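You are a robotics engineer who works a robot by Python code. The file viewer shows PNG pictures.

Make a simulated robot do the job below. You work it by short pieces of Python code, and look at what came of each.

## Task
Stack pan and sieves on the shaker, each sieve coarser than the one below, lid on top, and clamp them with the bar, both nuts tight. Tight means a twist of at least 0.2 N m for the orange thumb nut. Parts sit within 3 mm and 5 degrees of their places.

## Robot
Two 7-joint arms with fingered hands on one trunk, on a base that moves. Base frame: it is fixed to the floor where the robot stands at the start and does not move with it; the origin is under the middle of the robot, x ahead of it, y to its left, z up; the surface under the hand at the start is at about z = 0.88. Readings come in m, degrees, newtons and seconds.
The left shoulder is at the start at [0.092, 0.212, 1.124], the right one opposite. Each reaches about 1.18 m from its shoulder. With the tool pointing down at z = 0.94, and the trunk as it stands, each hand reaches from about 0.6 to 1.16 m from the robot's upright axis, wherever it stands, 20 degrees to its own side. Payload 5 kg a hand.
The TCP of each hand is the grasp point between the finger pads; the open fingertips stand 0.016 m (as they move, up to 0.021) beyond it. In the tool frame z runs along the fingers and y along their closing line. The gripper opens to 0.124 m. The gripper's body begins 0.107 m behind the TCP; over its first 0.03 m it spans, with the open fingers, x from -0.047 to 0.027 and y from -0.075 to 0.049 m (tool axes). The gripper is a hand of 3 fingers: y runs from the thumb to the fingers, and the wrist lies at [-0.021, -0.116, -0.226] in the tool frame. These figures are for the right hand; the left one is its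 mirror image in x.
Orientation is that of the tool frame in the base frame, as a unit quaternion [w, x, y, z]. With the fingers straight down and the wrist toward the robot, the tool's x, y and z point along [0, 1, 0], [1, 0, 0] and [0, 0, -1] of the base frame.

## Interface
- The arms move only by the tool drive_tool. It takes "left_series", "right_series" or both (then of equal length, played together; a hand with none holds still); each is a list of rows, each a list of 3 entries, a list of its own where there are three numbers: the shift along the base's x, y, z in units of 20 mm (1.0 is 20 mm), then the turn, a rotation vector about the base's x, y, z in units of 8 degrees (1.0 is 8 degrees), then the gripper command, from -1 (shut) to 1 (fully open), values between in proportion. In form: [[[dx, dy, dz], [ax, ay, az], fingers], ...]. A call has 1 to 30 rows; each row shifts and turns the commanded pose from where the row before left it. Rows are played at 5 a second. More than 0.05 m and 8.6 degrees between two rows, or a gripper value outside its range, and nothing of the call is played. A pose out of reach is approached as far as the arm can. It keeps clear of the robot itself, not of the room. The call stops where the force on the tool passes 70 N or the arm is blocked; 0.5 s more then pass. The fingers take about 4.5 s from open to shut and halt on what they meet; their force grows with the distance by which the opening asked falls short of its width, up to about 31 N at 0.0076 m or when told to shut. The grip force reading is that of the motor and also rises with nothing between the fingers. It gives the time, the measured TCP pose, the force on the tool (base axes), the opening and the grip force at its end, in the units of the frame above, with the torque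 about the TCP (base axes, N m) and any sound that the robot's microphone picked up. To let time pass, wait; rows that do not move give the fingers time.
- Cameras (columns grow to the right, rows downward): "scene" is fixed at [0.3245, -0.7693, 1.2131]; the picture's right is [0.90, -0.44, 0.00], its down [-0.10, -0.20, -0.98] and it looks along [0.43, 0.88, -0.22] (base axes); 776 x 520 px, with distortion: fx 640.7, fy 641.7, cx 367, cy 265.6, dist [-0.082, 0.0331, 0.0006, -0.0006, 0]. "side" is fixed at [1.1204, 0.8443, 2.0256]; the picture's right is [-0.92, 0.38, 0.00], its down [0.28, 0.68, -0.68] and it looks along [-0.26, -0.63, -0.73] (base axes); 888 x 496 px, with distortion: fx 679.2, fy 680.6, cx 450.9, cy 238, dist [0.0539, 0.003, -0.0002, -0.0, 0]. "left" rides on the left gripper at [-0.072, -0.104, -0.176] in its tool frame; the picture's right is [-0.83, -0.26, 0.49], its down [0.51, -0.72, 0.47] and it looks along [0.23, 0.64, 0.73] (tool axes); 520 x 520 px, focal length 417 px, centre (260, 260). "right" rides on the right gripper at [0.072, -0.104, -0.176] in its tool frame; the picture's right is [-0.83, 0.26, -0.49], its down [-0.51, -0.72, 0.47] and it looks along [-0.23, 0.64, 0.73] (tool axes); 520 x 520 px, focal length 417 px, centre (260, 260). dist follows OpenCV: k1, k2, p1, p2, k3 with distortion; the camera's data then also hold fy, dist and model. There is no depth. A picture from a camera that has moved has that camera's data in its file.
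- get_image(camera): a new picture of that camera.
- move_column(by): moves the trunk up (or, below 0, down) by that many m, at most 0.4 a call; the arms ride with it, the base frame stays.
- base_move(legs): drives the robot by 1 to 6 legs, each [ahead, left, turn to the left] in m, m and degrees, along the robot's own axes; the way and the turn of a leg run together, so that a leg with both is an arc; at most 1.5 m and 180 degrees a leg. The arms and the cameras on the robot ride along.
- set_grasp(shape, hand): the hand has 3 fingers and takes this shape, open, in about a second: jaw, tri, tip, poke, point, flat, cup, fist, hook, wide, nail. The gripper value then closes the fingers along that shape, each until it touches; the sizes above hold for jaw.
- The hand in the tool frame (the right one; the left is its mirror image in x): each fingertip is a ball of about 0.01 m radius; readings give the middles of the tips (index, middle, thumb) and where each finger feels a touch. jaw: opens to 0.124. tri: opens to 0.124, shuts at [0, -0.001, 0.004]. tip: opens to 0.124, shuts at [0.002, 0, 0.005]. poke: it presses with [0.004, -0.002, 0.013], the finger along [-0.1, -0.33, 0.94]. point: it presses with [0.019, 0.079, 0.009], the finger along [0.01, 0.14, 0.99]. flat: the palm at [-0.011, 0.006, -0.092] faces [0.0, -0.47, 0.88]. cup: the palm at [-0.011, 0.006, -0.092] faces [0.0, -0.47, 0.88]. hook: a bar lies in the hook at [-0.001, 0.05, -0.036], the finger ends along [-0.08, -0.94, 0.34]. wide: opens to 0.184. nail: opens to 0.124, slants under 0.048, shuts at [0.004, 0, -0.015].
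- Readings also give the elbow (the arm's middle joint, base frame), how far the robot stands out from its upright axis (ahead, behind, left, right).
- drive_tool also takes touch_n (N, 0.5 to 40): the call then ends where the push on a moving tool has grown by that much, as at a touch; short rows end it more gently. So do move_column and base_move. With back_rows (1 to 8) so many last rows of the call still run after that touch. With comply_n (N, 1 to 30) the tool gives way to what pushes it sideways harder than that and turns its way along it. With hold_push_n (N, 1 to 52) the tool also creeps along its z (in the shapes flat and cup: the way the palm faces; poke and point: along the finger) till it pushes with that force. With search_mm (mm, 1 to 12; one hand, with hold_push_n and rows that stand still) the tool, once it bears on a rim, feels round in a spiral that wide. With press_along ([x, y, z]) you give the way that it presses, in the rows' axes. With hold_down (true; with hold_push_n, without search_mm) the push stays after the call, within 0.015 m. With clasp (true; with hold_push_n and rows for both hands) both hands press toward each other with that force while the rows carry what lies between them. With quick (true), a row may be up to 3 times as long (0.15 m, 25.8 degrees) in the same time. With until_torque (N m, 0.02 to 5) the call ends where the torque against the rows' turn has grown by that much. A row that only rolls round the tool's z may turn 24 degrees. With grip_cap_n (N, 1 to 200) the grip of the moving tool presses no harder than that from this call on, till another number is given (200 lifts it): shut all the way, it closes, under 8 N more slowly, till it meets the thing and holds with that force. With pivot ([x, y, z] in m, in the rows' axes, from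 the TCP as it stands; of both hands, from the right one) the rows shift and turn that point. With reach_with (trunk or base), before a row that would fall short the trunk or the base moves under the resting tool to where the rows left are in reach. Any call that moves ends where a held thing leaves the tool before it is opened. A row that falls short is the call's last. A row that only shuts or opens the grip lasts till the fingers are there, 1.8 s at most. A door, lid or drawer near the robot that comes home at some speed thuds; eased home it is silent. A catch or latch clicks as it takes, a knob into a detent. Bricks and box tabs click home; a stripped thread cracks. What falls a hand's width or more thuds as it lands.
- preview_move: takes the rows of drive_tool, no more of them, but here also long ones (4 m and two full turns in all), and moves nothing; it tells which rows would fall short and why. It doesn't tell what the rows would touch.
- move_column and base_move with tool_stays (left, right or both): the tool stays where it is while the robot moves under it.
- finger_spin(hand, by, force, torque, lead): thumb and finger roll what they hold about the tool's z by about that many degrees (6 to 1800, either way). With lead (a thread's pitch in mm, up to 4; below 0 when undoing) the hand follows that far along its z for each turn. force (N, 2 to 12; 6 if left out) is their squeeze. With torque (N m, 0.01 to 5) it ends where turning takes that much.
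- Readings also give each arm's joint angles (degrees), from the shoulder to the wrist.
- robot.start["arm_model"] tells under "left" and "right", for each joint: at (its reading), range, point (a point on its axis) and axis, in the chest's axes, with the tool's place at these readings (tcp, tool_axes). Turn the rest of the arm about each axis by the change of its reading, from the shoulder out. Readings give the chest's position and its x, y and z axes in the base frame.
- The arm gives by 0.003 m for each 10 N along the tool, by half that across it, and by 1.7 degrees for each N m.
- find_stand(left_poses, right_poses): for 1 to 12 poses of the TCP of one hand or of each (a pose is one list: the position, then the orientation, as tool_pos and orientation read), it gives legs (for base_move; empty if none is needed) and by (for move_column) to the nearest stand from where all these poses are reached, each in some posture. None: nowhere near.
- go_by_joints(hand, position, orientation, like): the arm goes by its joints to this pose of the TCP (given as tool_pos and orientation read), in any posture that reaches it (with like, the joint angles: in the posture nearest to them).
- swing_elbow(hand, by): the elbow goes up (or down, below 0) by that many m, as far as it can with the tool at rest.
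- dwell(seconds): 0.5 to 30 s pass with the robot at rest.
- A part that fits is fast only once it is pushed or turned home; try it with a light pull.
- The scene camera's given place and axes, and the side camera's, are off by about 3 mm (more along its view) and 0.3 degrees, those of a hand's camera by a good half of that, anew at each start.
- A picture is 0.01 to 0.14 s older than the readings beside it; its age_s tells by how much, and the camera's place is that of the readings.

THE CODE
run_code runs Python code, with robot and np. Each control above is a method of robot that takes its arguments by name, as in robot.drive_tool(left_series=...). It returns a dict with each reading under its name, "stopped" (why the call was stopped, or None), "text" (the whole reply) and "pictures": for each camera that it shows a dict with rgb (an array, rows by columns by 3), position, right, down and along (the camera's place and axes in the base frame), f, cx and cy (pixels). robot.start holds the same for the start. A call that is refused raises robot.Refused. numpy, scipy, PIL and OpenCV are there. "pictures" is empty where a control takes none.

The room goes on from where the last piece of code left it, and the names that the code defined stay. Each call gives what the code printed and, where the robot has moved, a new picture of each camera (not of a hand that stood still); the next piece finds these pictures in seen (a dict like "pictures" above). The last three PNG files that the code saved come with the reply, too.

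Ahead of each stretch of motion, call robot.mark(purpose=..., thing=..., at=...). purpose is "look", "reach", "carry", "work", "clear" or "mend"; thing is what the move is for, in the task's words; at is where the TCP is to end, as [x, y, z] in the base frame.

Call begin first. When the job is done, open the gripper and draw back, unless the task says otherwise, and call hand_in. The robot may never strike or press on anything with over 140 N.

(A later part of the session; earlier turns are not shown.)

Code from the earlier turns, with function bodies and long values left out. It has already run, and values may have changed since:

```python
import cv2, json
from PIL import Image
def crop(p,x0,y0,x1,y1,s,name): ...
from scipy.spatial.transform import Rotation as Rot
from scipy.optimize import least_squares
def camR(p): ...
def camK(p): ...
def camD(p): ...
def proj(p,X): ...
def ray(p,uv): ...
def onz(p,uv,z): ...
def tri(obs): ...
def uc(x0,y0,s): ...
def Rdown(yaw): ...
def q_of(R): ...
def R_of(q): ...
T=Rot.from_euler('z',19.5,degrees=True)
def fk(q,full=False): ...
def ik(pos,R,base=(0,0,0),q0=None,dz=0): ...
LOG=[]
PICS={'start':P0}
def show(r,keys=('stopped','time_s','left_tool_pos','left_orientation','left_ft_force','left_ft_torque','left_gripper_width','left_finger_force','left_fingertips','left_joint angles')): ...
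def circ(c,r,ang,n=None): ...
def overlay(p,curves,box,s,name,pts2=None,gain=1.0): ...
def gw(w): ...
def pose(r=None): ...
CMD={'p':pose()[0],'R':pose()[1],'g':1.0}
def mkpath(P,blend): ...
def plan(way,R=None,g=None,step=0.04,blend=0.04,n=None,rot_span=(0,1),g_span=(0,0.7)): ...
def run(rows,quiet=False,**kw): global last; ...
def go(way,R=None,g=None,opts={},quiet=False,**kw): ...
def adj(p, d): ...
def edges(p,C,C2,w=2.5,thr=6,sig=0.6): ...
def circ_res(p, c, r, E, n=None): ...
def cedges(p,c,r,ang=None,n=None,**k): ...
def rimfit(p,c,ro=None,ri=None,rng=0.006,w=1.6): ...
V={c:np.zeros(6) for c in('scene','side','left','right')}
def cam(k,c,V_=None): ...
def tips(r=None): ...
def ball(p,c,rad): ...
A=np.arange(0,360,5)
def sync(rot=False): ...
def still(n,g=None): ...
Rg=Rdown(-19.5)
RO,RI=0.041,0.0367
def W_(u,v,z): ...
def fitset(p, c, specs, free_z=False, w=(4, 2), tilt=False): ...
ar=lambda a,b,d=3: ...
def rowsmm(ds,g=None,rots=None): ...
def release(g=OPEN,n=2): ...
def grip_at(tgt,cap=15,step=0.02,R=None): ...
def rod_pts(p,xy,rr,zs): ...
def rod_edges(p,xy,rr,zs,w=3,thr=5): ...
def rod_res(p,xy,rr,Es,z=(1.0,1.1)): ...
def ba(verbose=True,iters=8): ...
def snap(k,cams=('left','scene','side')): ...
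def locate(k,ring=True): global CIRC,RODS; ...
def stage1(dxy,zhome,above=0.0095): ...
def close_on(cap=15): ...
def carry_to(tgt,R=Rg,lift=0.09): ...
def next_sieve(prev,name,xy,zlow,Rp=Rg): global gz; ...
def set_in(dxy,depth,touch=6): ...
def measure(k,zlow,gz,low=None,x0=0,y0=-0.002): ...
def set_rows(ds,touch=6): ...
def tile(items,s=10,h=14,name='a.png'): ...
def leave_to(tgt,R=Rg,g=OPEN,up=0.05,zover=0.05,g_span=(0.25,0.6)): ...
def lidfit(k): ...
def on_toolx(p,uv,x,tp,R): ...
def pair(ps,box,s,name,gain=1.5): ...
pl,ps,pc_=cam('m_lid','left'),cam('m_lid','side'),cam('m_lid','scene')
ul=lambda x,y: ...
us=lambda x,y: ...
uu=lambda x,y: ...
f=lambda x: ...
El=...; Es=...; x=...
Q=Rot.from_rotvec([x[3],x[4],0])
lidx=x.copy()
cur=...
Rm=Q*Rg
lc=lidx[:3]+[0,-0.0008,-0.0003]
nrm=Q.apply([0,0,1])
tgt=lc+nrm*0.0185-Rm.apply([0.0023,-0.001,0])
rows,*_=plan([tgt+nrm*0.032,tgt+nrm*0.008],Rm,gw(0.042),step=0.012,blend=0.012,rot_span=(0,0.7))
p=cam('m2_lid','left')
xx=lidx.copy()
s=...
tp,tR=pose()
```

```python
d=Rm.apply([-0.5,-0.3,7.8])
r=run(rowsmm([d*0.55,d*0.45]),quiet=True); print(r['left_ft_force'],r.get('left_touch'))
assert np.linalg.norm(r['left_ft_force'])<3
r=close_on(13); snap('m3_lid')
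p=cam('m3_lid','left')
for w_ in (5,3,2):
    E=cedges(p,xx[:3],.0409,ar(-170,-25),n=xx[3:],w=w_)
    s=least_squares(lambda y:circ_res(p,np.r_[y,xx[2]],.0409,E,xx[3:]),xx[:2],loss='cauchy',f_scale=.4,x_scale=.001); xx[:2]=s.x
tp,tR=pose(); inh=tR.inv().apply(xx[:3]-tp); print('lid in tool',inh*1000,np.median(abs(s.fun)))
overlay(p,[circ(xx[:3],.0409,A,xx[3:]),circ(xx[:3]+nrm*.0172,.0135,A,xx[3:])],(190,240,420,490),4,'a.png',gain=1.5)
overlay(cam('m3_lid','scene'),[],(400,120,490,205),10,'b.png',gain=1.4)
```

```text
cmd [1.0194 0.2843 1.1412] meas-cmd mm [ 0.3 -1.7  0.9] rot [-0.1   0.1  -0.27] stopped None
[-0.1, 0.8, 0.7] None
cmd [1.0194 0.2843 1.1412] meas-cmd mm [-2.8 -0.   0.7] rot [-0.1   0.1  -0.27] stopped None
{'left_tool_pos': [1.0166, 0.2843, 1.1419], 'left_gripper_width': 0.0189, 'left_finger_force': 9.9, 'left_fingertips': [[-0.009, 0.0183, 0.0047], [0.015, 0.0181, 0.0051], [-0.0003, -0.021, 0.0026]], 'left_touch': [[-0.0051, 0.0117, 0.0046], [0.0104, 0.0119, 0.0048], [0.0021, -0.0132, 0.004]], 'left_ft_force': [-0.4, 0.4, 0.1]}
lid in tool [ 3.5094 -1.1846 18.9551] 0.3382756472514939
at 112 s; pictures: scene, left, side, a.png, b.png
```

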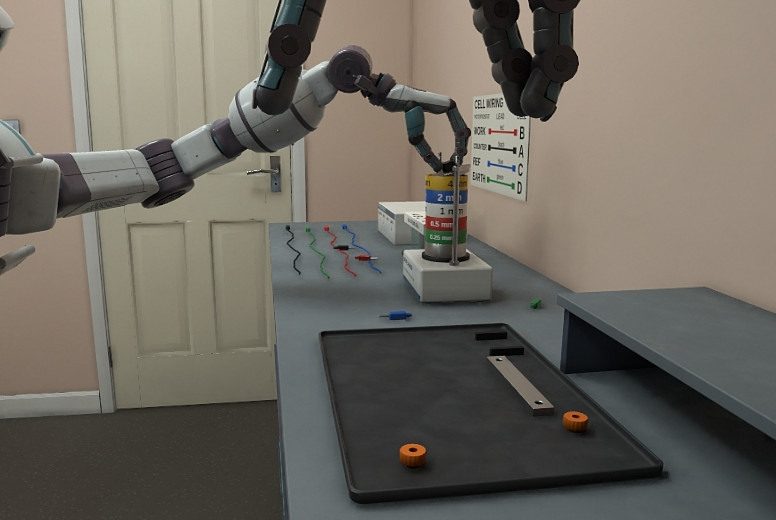

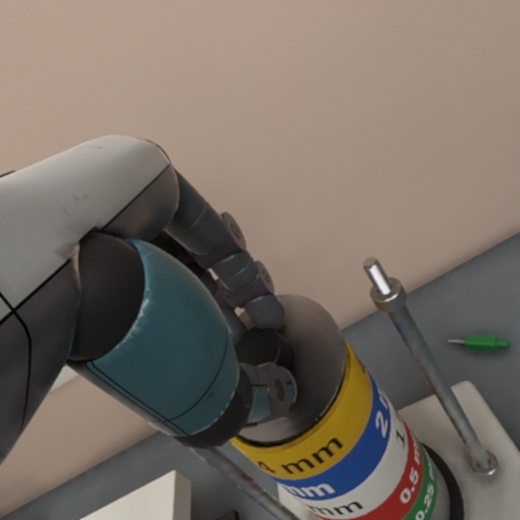

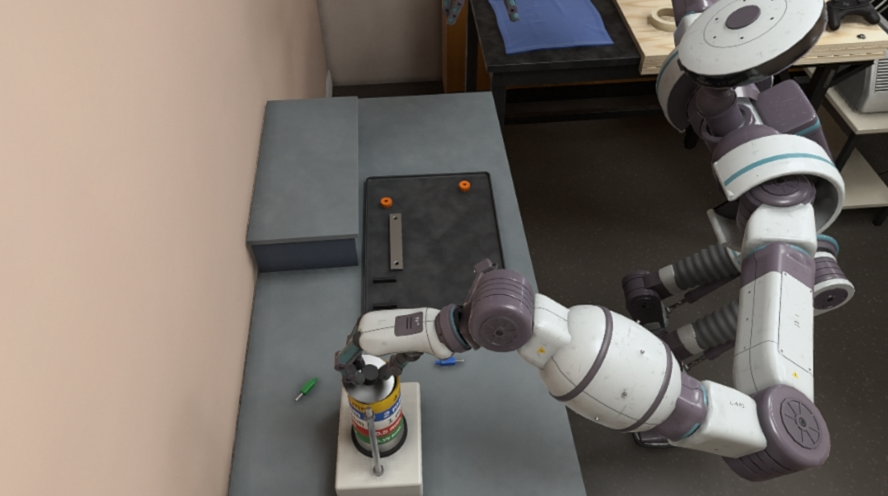

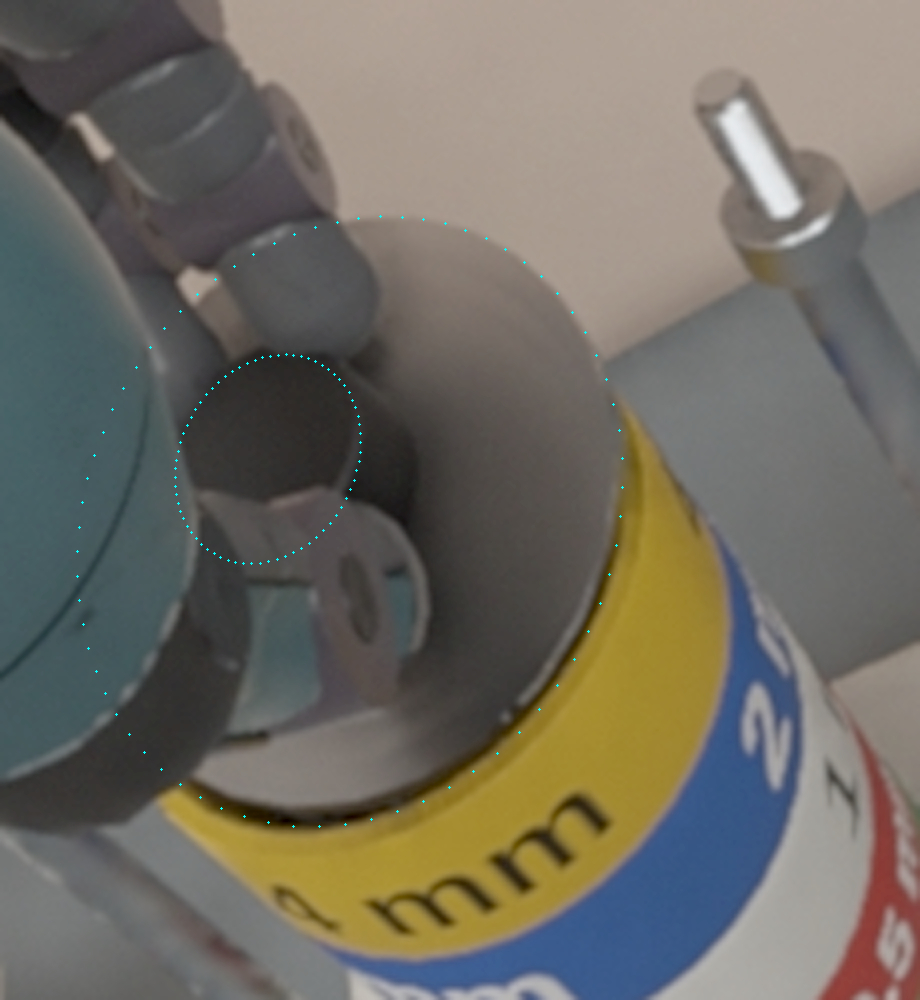

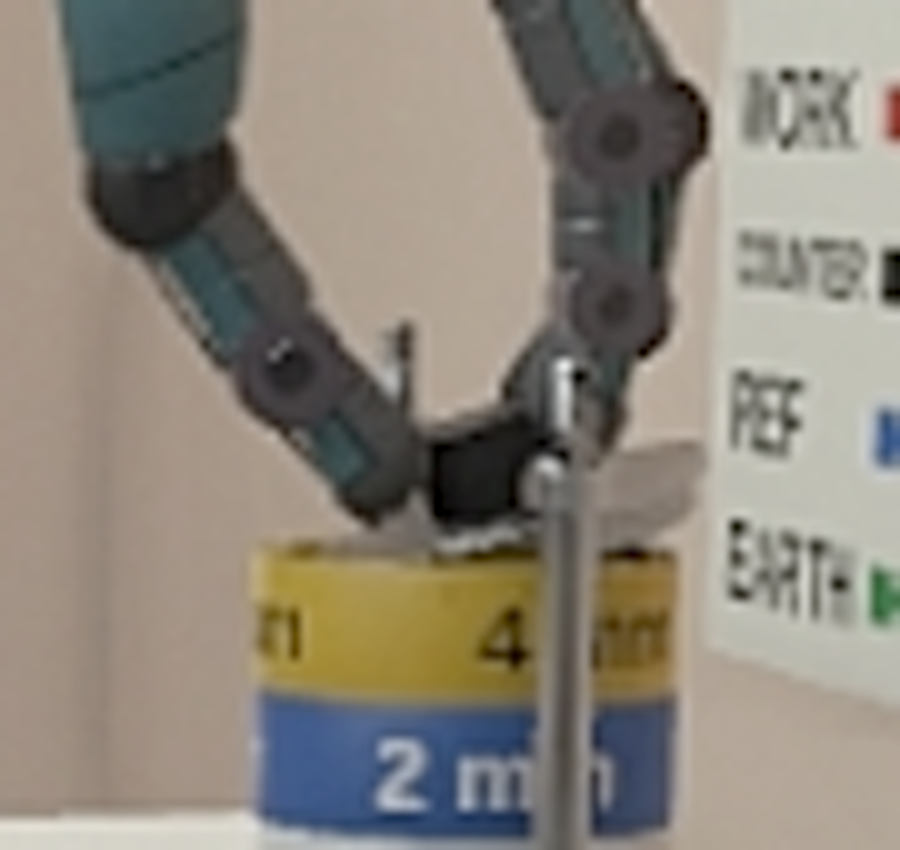

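```python
for w_ in (5,3,2):
    E=cedges(p,xx[:3],.0409,np.r_[ar(-225,-170),ar(-100,-25)],n=xx[3:],w=w_)
ua=uc(190,240,4)
E=np.array([ua(*a) for a in[(345,219),(400,216),(470,231),(540,277),(590,340),(616,420),(614,510),(585,600),(520,700),(440,764),(360,797),(290,806),(230,797)]])
s=least_squares(lambda y:np.r_[circ_res(p,y[:3],.0409,E,y[3:]),(y[2]-1.124)/.001],xx,x_scale=[.001]*3+[.02]*2); xx=s.x; print(xx[:3],np.degrees(xx[3:]),s.fun.round(1))
Q2=Rot.from_rotvec([*xx[3:],0]); inh=tR.inv().apply(xx[:3]-tp); print(inh)
Rl=Q2.inv()*CMD['R']; print((Rl*Rg.inv()).as_rotvec(degrees=True))
assert np.linalg.norm((Rl*Rg.inv()).as_rotvec(degrees=True))<6
tgt=np.array([1.0190,0.2862,1.1305])-Rl.apply(inh)
p0=CMD['p'].copy()
r=go([p0+[0.002,-0.0007,0.014],tgt],R=Rl,n=8,blend=0.006,rot_span=(0.1,0.85))
snap('h2_lid'); locate('h2_lid')
def lidfit(k):
    p=cam(k,'left'); tp,tR=pose(); sp=[(0,.0409,ar(-85,-25)),(-.0035,.0409,ar(-215,-115))]
    x0,E,m=fitset(p,tp+tR.apply(inh),sp,w=(4,2,1.5)); x1,E,m1=fitset(p,x0[:3],sp,w=(2,1.5),tilt=True)
    xl,E2,m2=fitset(p,[*V['seat'],1.114],[(-.026,RO,ar(-195,-105))],w=(4,2))
    print(x0[:3],m,x1[:3],np.degrees(x1[3:]),m1,'lower',xl[:3],m2,'d',(xl[:2]-x1[:2])*1000,'seat',(V['seat']-x1[:2])*1000)
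    cur=[circ(x1[:3],.0409,A,x1[3:]),circ(x1[:3]+Rot.from_rotvec([*x1[3:],0]).apply([0,0,.0172]),.0135,A),circ(xl[:3],RO,A)]
    overlay(p,cur,(200,250,440,490),4,'a.png',np.r_[E,E2],gain=1.8)
    overlay(cam(k,'scene'),cur,(405,135,490,195),12,'b.png',gain=1.5)
lidfit('h2_lid')
```

```text
[1.0247 0.2849 1.1242] [ -3.6368 -16.5174] [-0.1 -0.1 -0.1  0.5 -0.2 -0.5 -0.1  0.4  0.   0.1  0.  -0.2 -0.1  0.2]
[0.004  0.0011 0.0191]
[-4.4921 -1.3541  0.6089]
time_s: 114.4
left_tool_pos: [1.0138, 0.2827, 1.1503]
left_orientation: [0.04, 0.815, 0.578, -0.014]
left_ft_force: [-1.1, 0.8, -1.9]
left_ft_torque: [0.03, -0.03, 0.01]
left_gripper_width: 0.0193
left_finger_force: 12.9
left_shape: jaw
left_fingertips: [[-0.009, 0.0183, 0.0047], [0.0164, 0.0183, 0.0041], [-0.0003, -0.021, 0.0026]]
left_touch: [[-0.0055, 0.0122, 0.0043], [0.0113, 0.0125, 0.0053], [0.0024, -0.0138, 0.0027]]
left_joint angles: [122.6, 64.7, -55.4, 78.8, 76.7, -82.5, 13.1]
left_elbow: [0.5697, 0.5311, 1.137]
left joints allow a turn about the tool's z of: [90.0, -140.0]
robot x, y, heading: [0.0455, 0.0534, -20.6]
cmd [1.0162 0.2843 1.1497] meas-cmd mm [-2.4 -1.6  0.6] rot [-0.17  0.   -0.42] stopped None
h2_lid pose noise [-0.3  0.3  0. ] [ 0.05  0.04 -0.01]
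[1.0159 0.2854 1.1311] 0.45 [1.0157 0.2862 1.1311] [-2.9198 -3.6015] 0.19 lower [1.0201 0.2875 1.114 ] 0.05 d [4.3582 1.3267] seat [ 4.5576 -0.3896]
at 114 s; pictures: scene, left, side, a.png, b.png
```

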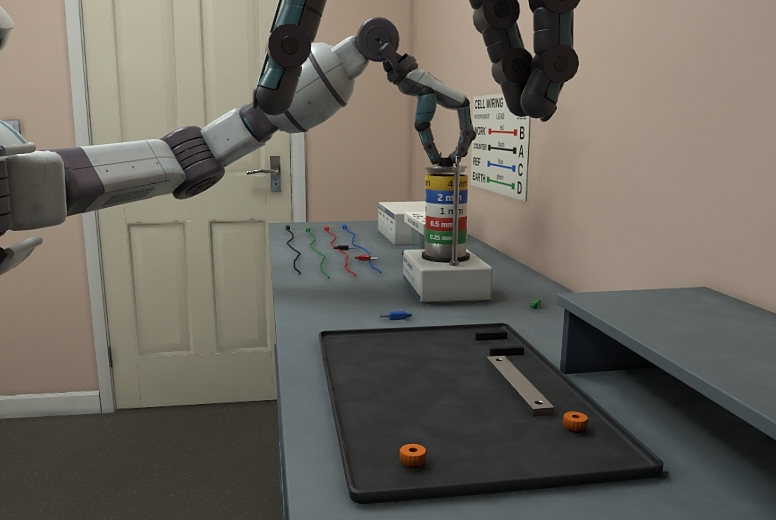

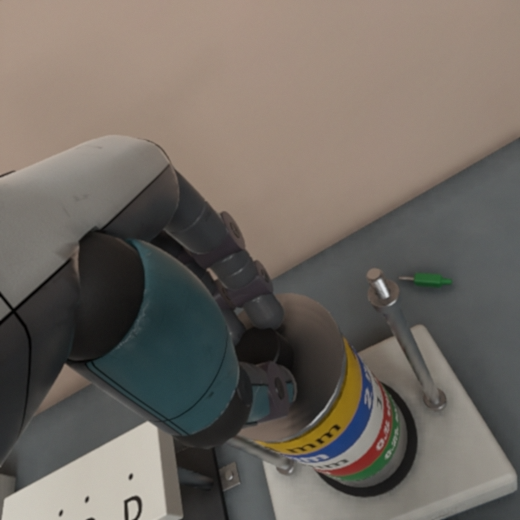

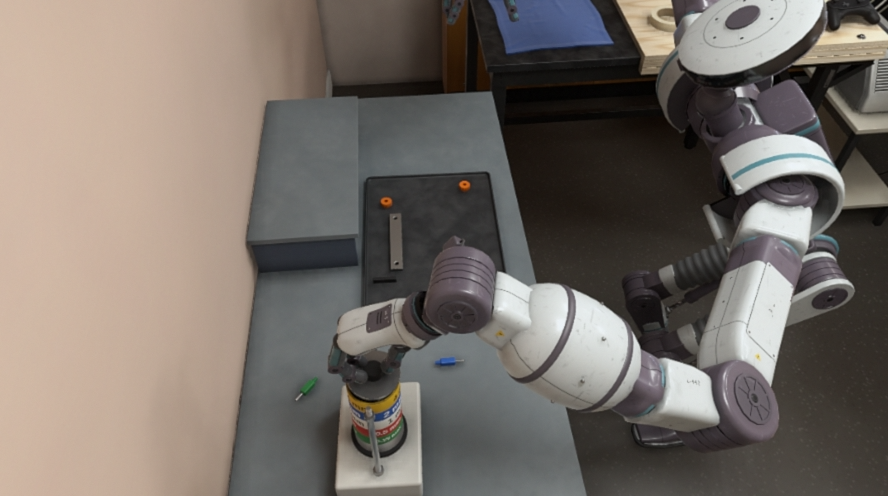

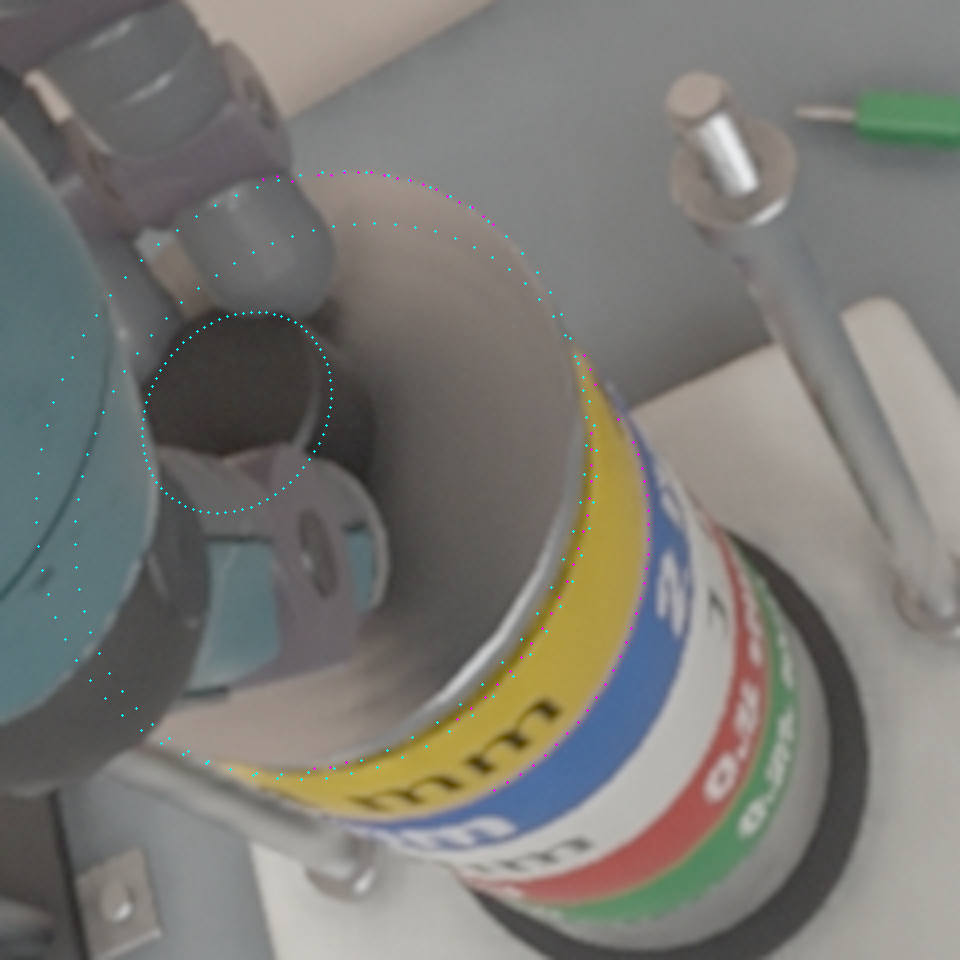

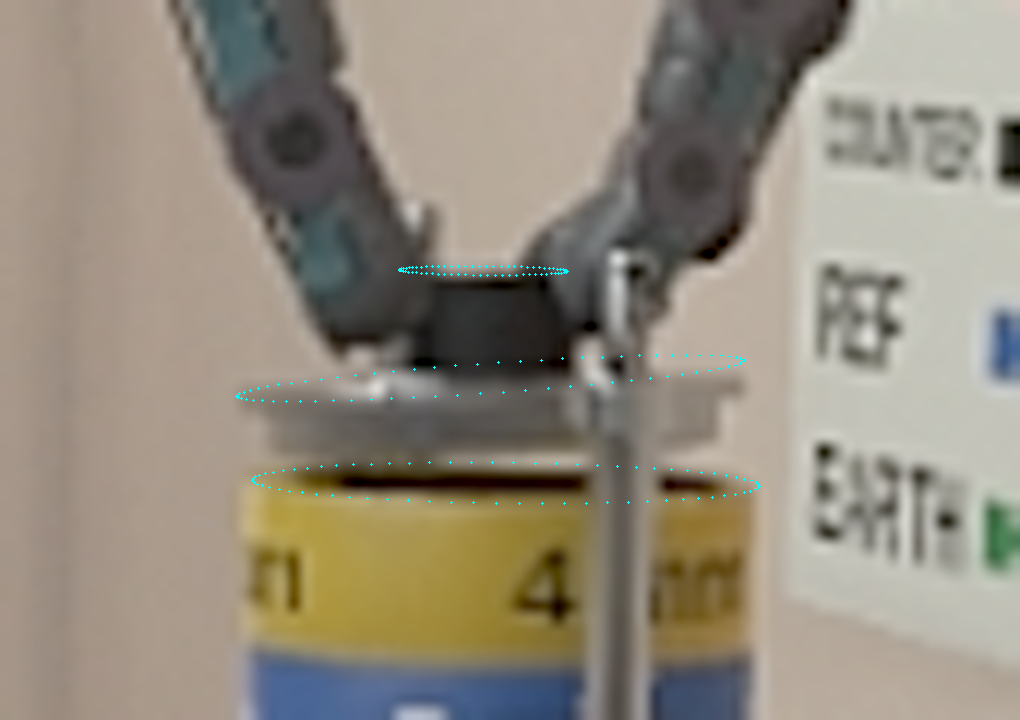

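```python
ub=uc(200,250,4); p=cam('h2_lid','left'); pc_=cam('h2_lid','scene')
Et=np.array([ub(*a) for a in[(290,178),(360,171),(430,187),(500,231),(545,296),(568,360),(574,450),(556,530),(514,612),(450,682),(180,745)]])
Eb=np.array([ub(*a) for a in[(586,450),(570,540),(530,625),(460,700),(380,750),(300,770)]])
Ek=np.array([ub(*a) for a in[(165,345),(200,319),(310,400),(296,440)]])
def f(y):
    Qy=Rot.from_rotvec([y[3],y[4],0])
    return np.r_[circ_res(p,y[:3],.0409,Et,y[3:]),circ_res(p,y[:3]+Qy.apply([0,0,-.0038]),.0409,Eb,y[3:]),0.5*circ_res(p,y[:3]+Qy.apply([0,0,.0172]),.0133,Ek,y[3:]),(y[2]-1.1305)/.001]
s=least_squares(f,[1.017,.286,1.131,0,0],x_scale=[.001]*3+[.02]*2); y=s.x; print(y[:3],np.degrees(y[3:]),s.fun.round(1))
cur=[circ(y[:3],.0409,A,y[3:]),circ(y[:3]+Rot.from_rotvec([*y[3:],0]).apply([0,0,.0172]),.0135,A,y[3:])]
overlay(p,cur,(200,250,440,490),4,'a.png',gain=1.8); overlay(pc_,cur,(405,135,490,195),12,'b.png',gain=1.5)
def stackfit(k):
    for z in (1.088,1.062,1.036,1.010,0.984):
        xl,E2,m2=fitset(cam(k,'left'),[*V['seat'],z],[(0,RO,ar(-200,-110))],w=(3,2)); print(z,((xl[:2]-V['seat'])*1000).round(1),m2,len(E2))
stackfit('h2_lid'); stackfit('r_lid') if ('n','r_lid','left') in V else stackfit('t_lid')
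```

```text
[1.0171 0.2861 1.1305] [-4.3956  0.5356] [-0.4 -0.1  0.4  0.2  0.6  0.1 -0.3 -0.1  0.5  1.4  0.4 -0.4 -0.8 -1.  -0.2 -0.2 -0.3 -0.2  0.3  0.4  0.4  0. ]
1.088 [-0.2  1.7] 0.07 29
1.062 [0.3 1.4] 0.05 29
1.036 [0.1 1. ] 0.08 30
1.01 [0.2 1.1] 0.3 21
0.984 [0.9 1.1] 0.51 21
1.088 [-0.8 -0.5] 0.09 29
1.062 [ 0.3 -0.3] 0.07 30
1.036 [-0.  -0.1] 0.07 30
1.01 [0.  1.1] 0.65 26
0.984 [0.5 1.8] 0.49 30
at 114 s; pictures: a.png, b.png
```

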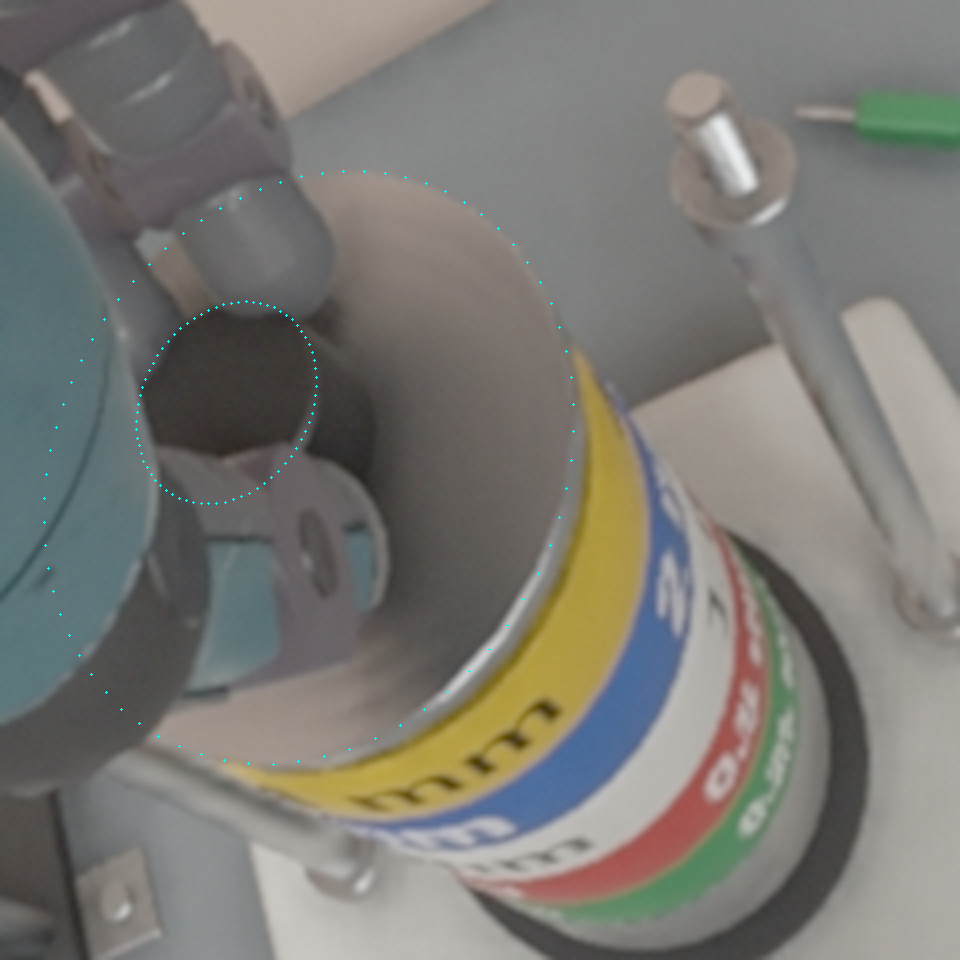

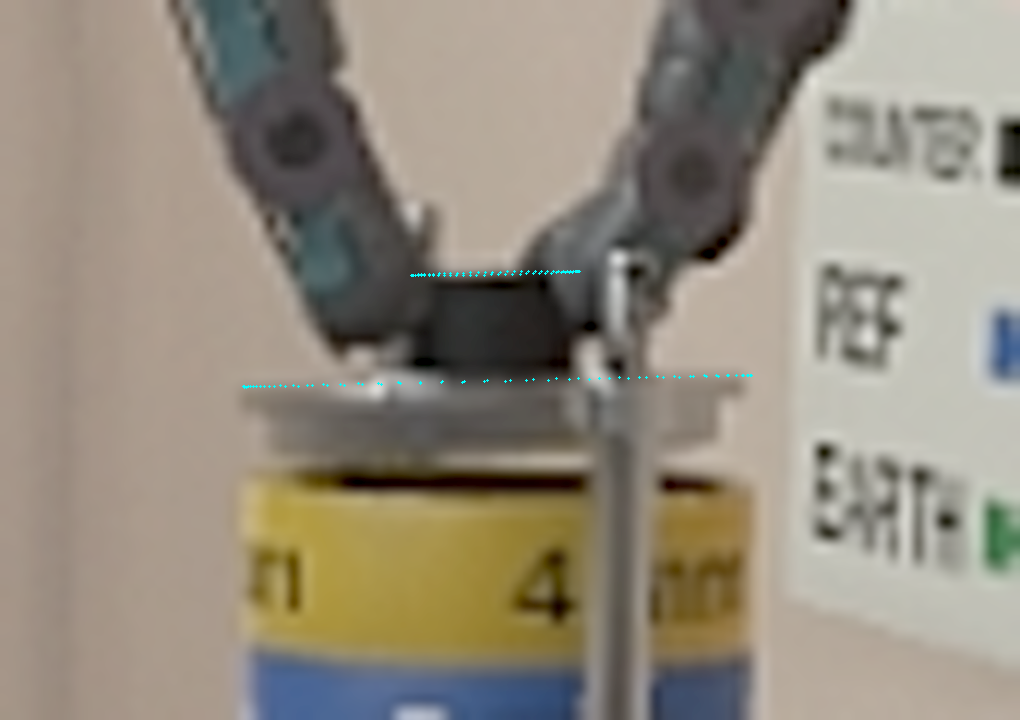

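```python
r=run(rowsmm([[1.2,0,-1.0],[1.1,-0.2,-1.5]],rots=[[2.15,-0.15,0],[2.15,-0.15,0]]),quiet=True)
snap('h3_lid'); locate('h3_lid'); p=cam('h3_lid','left'); pc_=cam('h3_lid','scene')
zz=1.1305+pose()[0][2]-1.1503
def f(y):
    Qy=Rot.from_rotvec([y[3],y[4],0])
    return np.r_[circ_res(p,y[:3],.0409,Et,y[3:]),circ_res(p,y[:3]+Qy.apply([0,0,-.0038]),.0409,Eb,y[3:]),0.5*circ_res(p,y[:3]+Qy.apply([0,0,.0172]),.0133,Ek,y[3:]),(y[2]-zz)/.001]
s=least_squares(f,[1.017,.286,1.131,0,0],x_scale=[.001]*3+[.02]*2); y=s.x; print(y[:3],np.degrees(y[3:]),'rel seat',(y[:2]-V['seat'])*1000)
cur=[circ(y[:3],.0409,A,y[3:]),circ(y[:3]+Rot.from_rotvec([*y[3:],0]).apply([0,0,.0172]),.0135,A,y[3:])]
overlay(p,cur,(200,250,440,490),4,'a.png',gain=1.8); overlay(pc_,cur,(405,135,490,195),12,'b.png',gain=1.5)
stackfit('h3_lid')
```

```text
cmd [1.0185 0.2841 1.1472] meas-cmd mm [-0.8 -0.6  1.7] rot [-0.29 -0.22 -0.43] stopped None
h3_lid pose noise [-0.2  0.1  0.1] [ 0.01  0.03 -0.  ]
[1.0192 0.287  1.1285] [0.8256 0.1479] rel seat [-1.0692  1.23  ]
1.088 [-0.2  1.8] 0.05 30
1.062 [0.3 1.5] 0.06 30
1.036 [0.1 1. ] 0.06 30
1.01 [0.1 0.7] 0.08 24
0.984 [0.8 0.9] 0.31 18
at 115 s; pictures: scene, left, side, a.png, b.png
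```

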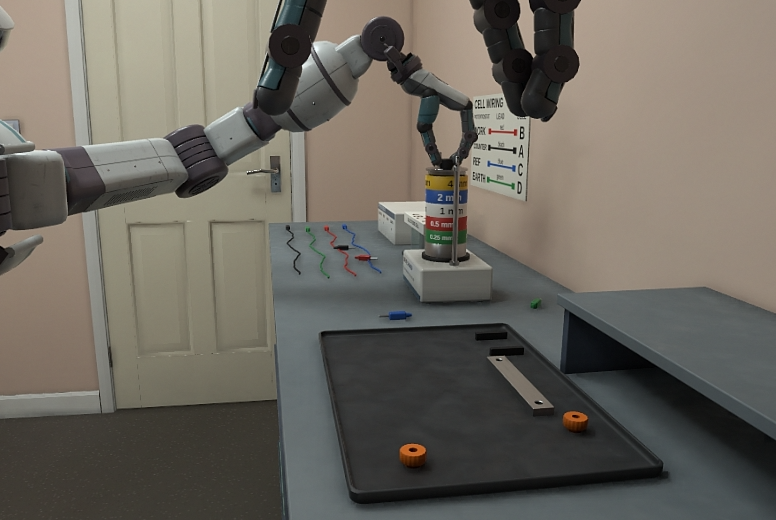

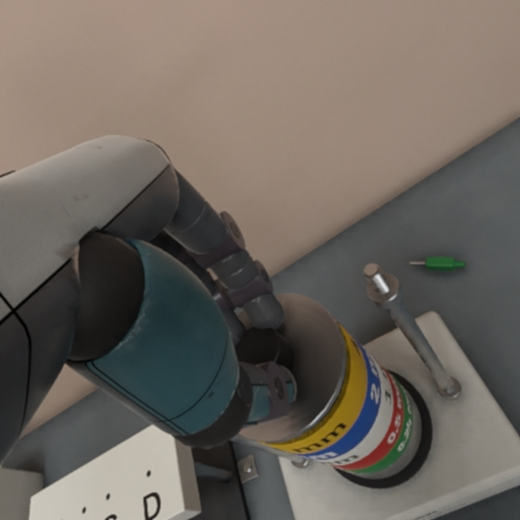

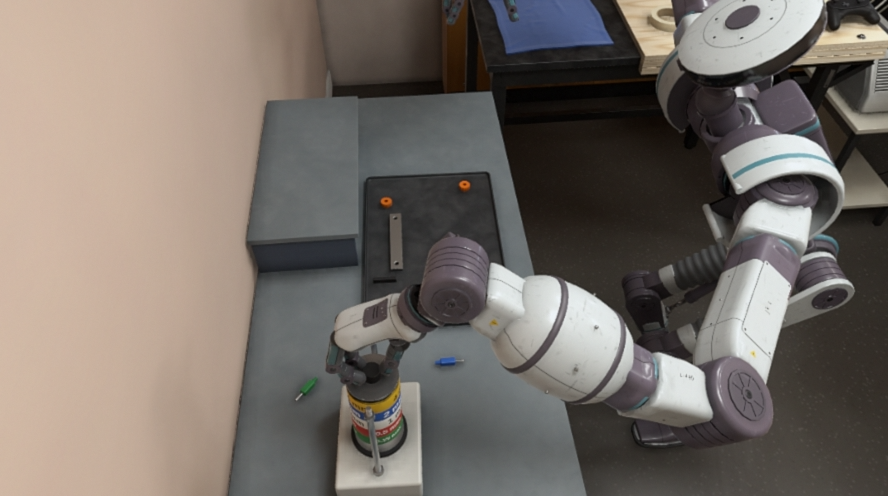

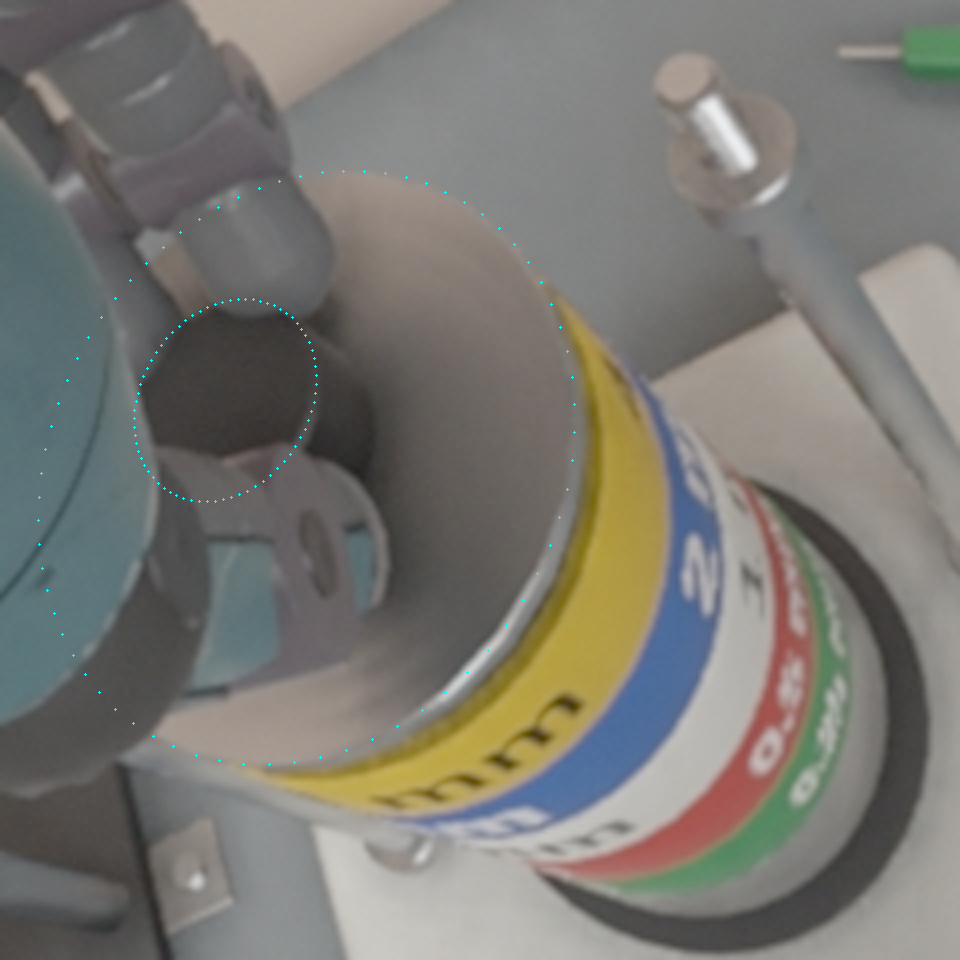

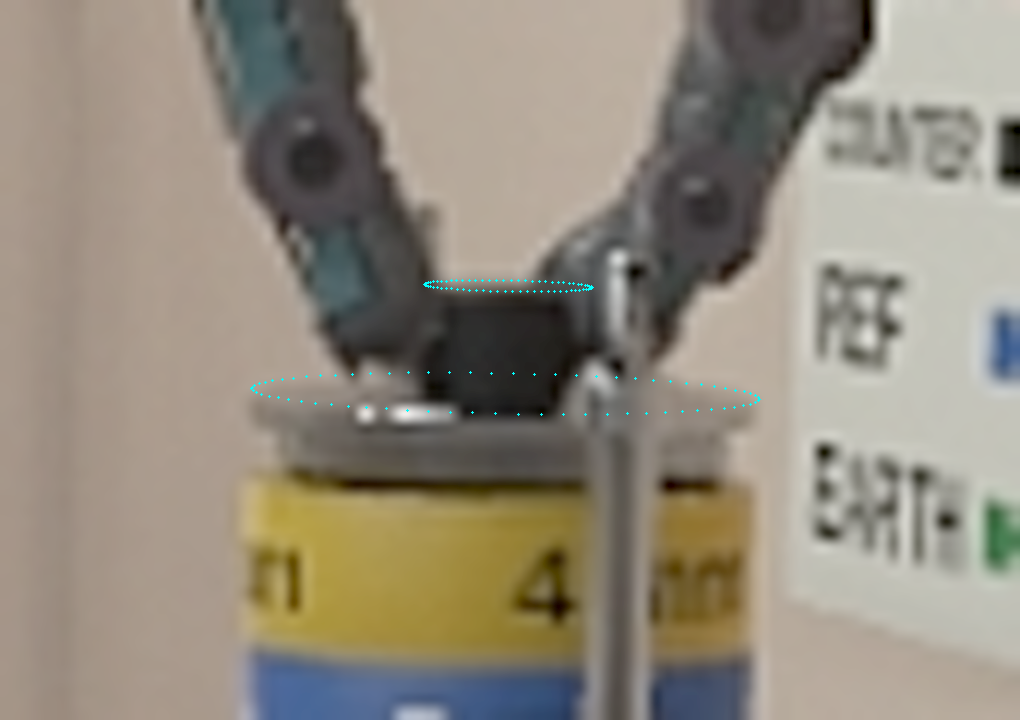

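```python
r=set_rows([[0.7,0.4,-2],[0,0,-2],[0,0,-2],[0,0,-1.5],[0.1,-0.8,-1.0],[0.1,-0.8,-1.0],[0,0,-1.2],[0,0,-1.0]])
snap('t2_lid'); locate('t2_lid'); p=cam('t2_lid','left'); pc_=cam('t2_lid','scene')
zz=1.118
s=least_squares(f,[1.017,.286,1.118,0,0],x_scale=[.001]*3+[.02]*2); y=s.x; print(y[:3],np.degrees(y[3:]),'rel seat',(y[:2]-V['seat'])*1000)
cur=[circ(y[:3],.0409,A,y[3:]),circ(y[:3]+Rot.from_rotvec([*y[3:],0]).apply([0,0,.0172]),.0135,A,y[3:])]
overlay(p,cur,(200,250,440,490),4,'a.png',gain=1.8); overlay(pc_,[],(400,135,495,280),8,'b.png',gain=1.3)
stackfit('t2_lid'); print(r['left_touch'],r['left_fingertips'])
```

```text
cmd [1.0194 0.2829 1.1355] meas-cmd mm [ 0.9 -1.   2.2] rot [-0.29 -0.22 -0.43] stopped None
{'left_tool_pos': [1.0203, 0.2819, 1.1377], 'left_ft_force': [-0.6, -0.3, 1.1], 'left_ft_torque': [0.0, 0.04, 0.04], 'left_gripper_width': 0.0197}
[]
t2_lid pose noise [ 0.3 -0.3 -0.1] [-0.06 -0.04  0.01]
[1.0211 0.2864 1.118 ] [-0.2938  0.1587] rel seat [0.8474 0.6017]
1.088 [0.5 1.2] 0.08 30
1.062 [0.6 1.6] 0.07 30
1.036 [0.2 1.1] 0.07 30
1.01 [0.2 0.7] 0.1 25
0.984 [1.1 2.3] 0.39 24
[[-0.005, 0.0122, 0.0045], [0.0112, 0.0117, 0.0042], [0.0021, -0.013, 0.0044]] [[-0.009, 0.0183, 0.0047], [0.0164, 0.0183, 0.0041], [-0.0003, -0.021, 0.0026]]
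at 117 s; pictures: scene, left, side, a.png, b.png
```

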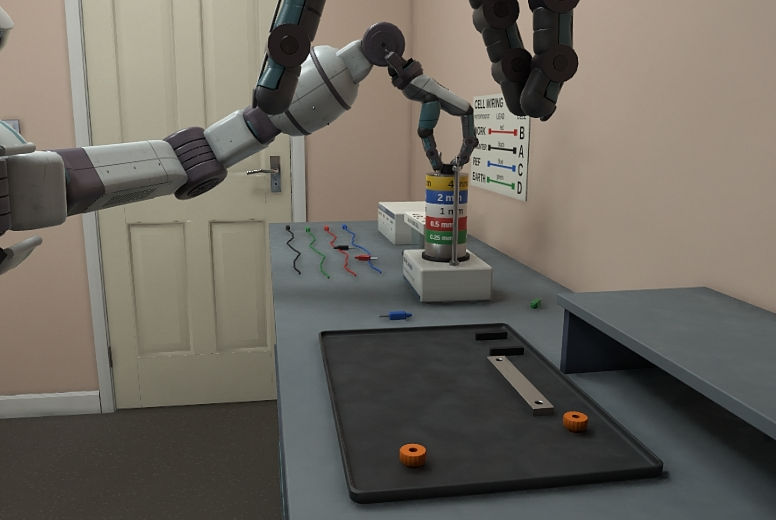

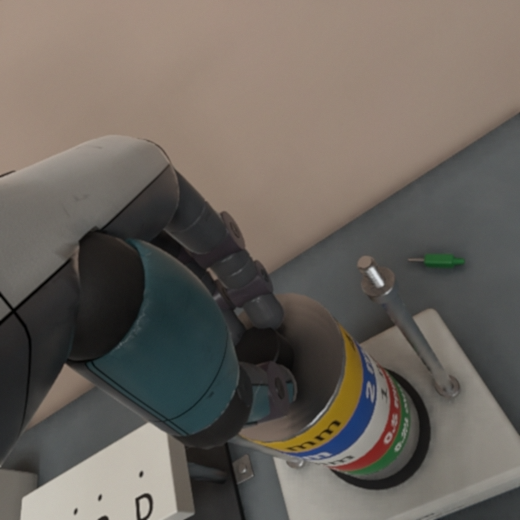

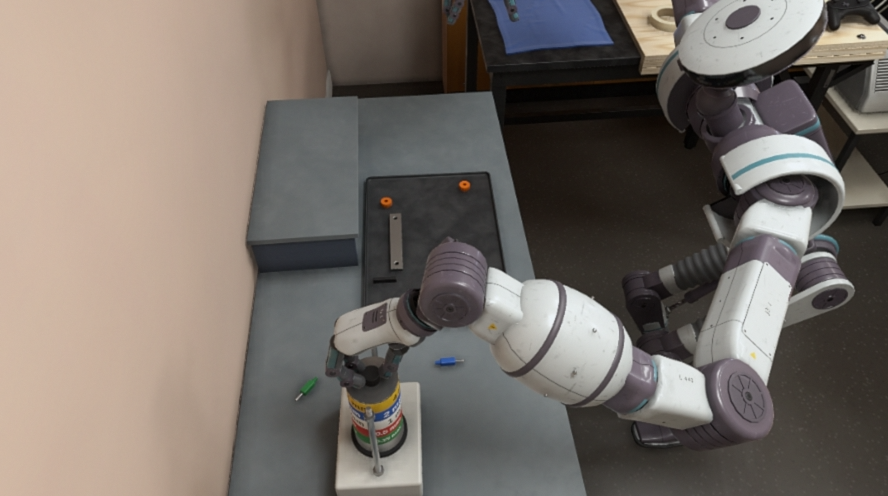

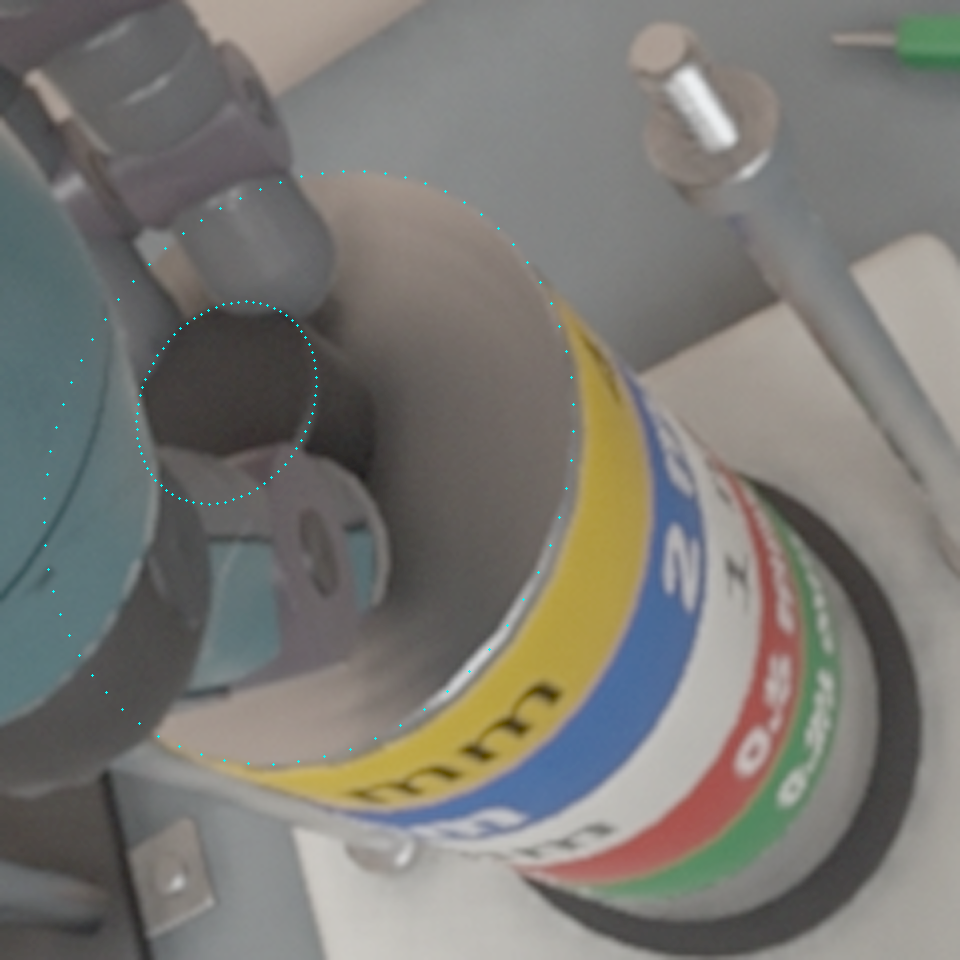

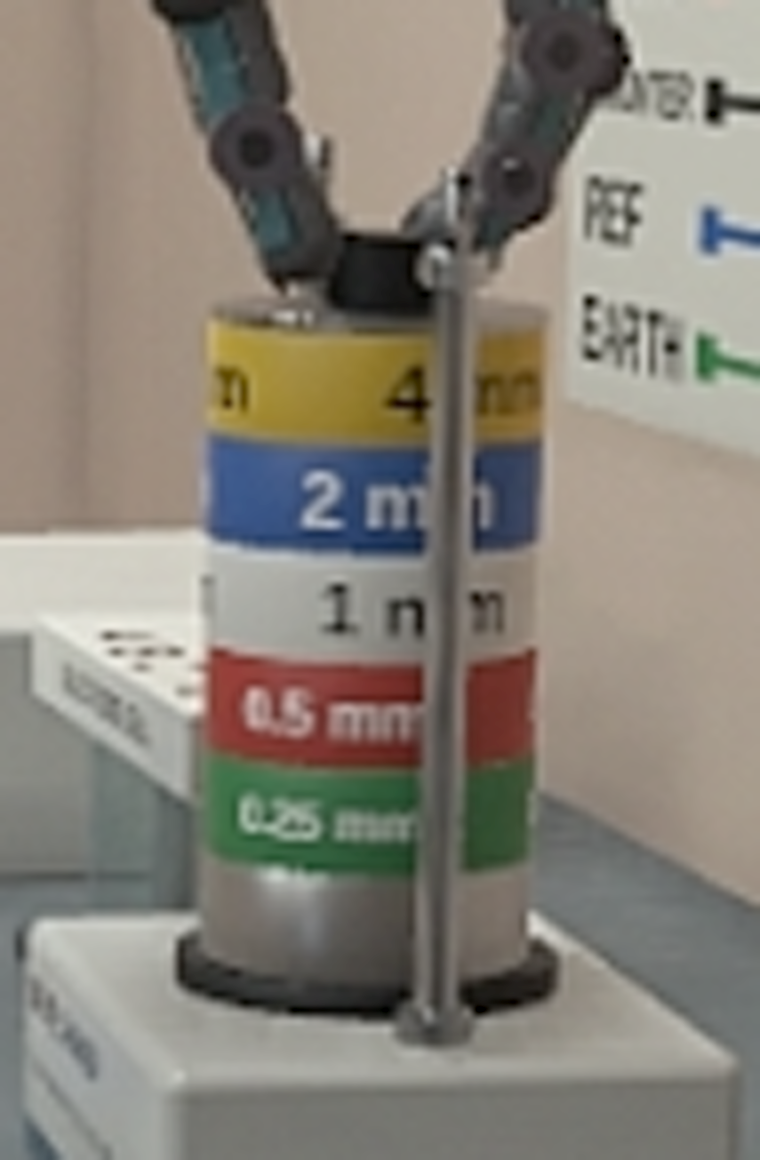

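```python
robot.mark(purpose='clear',thing='lid',at=(pose()[0]+[0,0,0.045]).tolist())
r=run(still(1,gw(0.031)),quiet=True); print(r['left_gripper_width'],r['left_finger_force'],r.get('left_touch'),r['left_ft_force'])
assert r['left_gripper_width']>0.026 and not r.get('left_touch') and r['left_finger_force']<1
CMD['p']+=[0,0,0.0008]
barc=(V['holeA']+V['holeB'])/2; d=V['holeB']-V['holeA']; byaw=-np.degrees(np.arctan2(d[0],d[1]))
Rb=Rdown(byaw+0.35)
tgt=np.r_[barc[:2],0.912]-Rb.apply([0.001,-0.0005,0])
robot.mark(purpose='reach',thing='bar',at=[*tgt[:2],0.903])
rows=leave_to(tgt,R=Rb,g=gw(0.038),up=0.045,zover=0.13); t=robot.preview_move(left_series=rows)['text']; assert t.startswith('every row'),t
r=run(rows)
```

```text
cmd [1.0194 0.2829 1.1355] meas-cmd mm [ 0.4 -0.3  1.5] rot [-0.29 -0.22 -0.43] stopped None
0.0301 0.1 None [-0.2, 0.6, 0.2]
time_s: 122.9
left_tool_pos: [0.8305, -0.1721, 0.9134]
left_orientation: [0.003, 0.809, 0.587, -0.001]
left_ft_force: [0.1, 0.2, 0.3]
left_ft_torque: [0.0, -0.01, 0.01]
left_gripper_width: 0.0368
left_finger_force: 0.0
left_shape: jaw
left_fingertips: [[-0.0092, 0.0278, 0.005], [0.0155, 0.0285, 0.0049], [-0.0005, -0.0292, 0.0028]]
left_joint angles: [112.2, 35.9, -72.8, 104.4, 48.5, -87.2, 66.1]
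left_elbow: [0.6678, 0.3133, 1.0474]
left joints allow a turn about the tool's z of: [220.0, -120.0]
robot x, y, heading: [0.0455, 0.0534, -20.6]
cmd [ 0.8343 -0.1735  0.912 ] meas-cmd mm [-3.8  1.4  1.4] rot [-0.35 -0.11 -0.23] stopped None
at 123 s; pictures: scene, left, side
```

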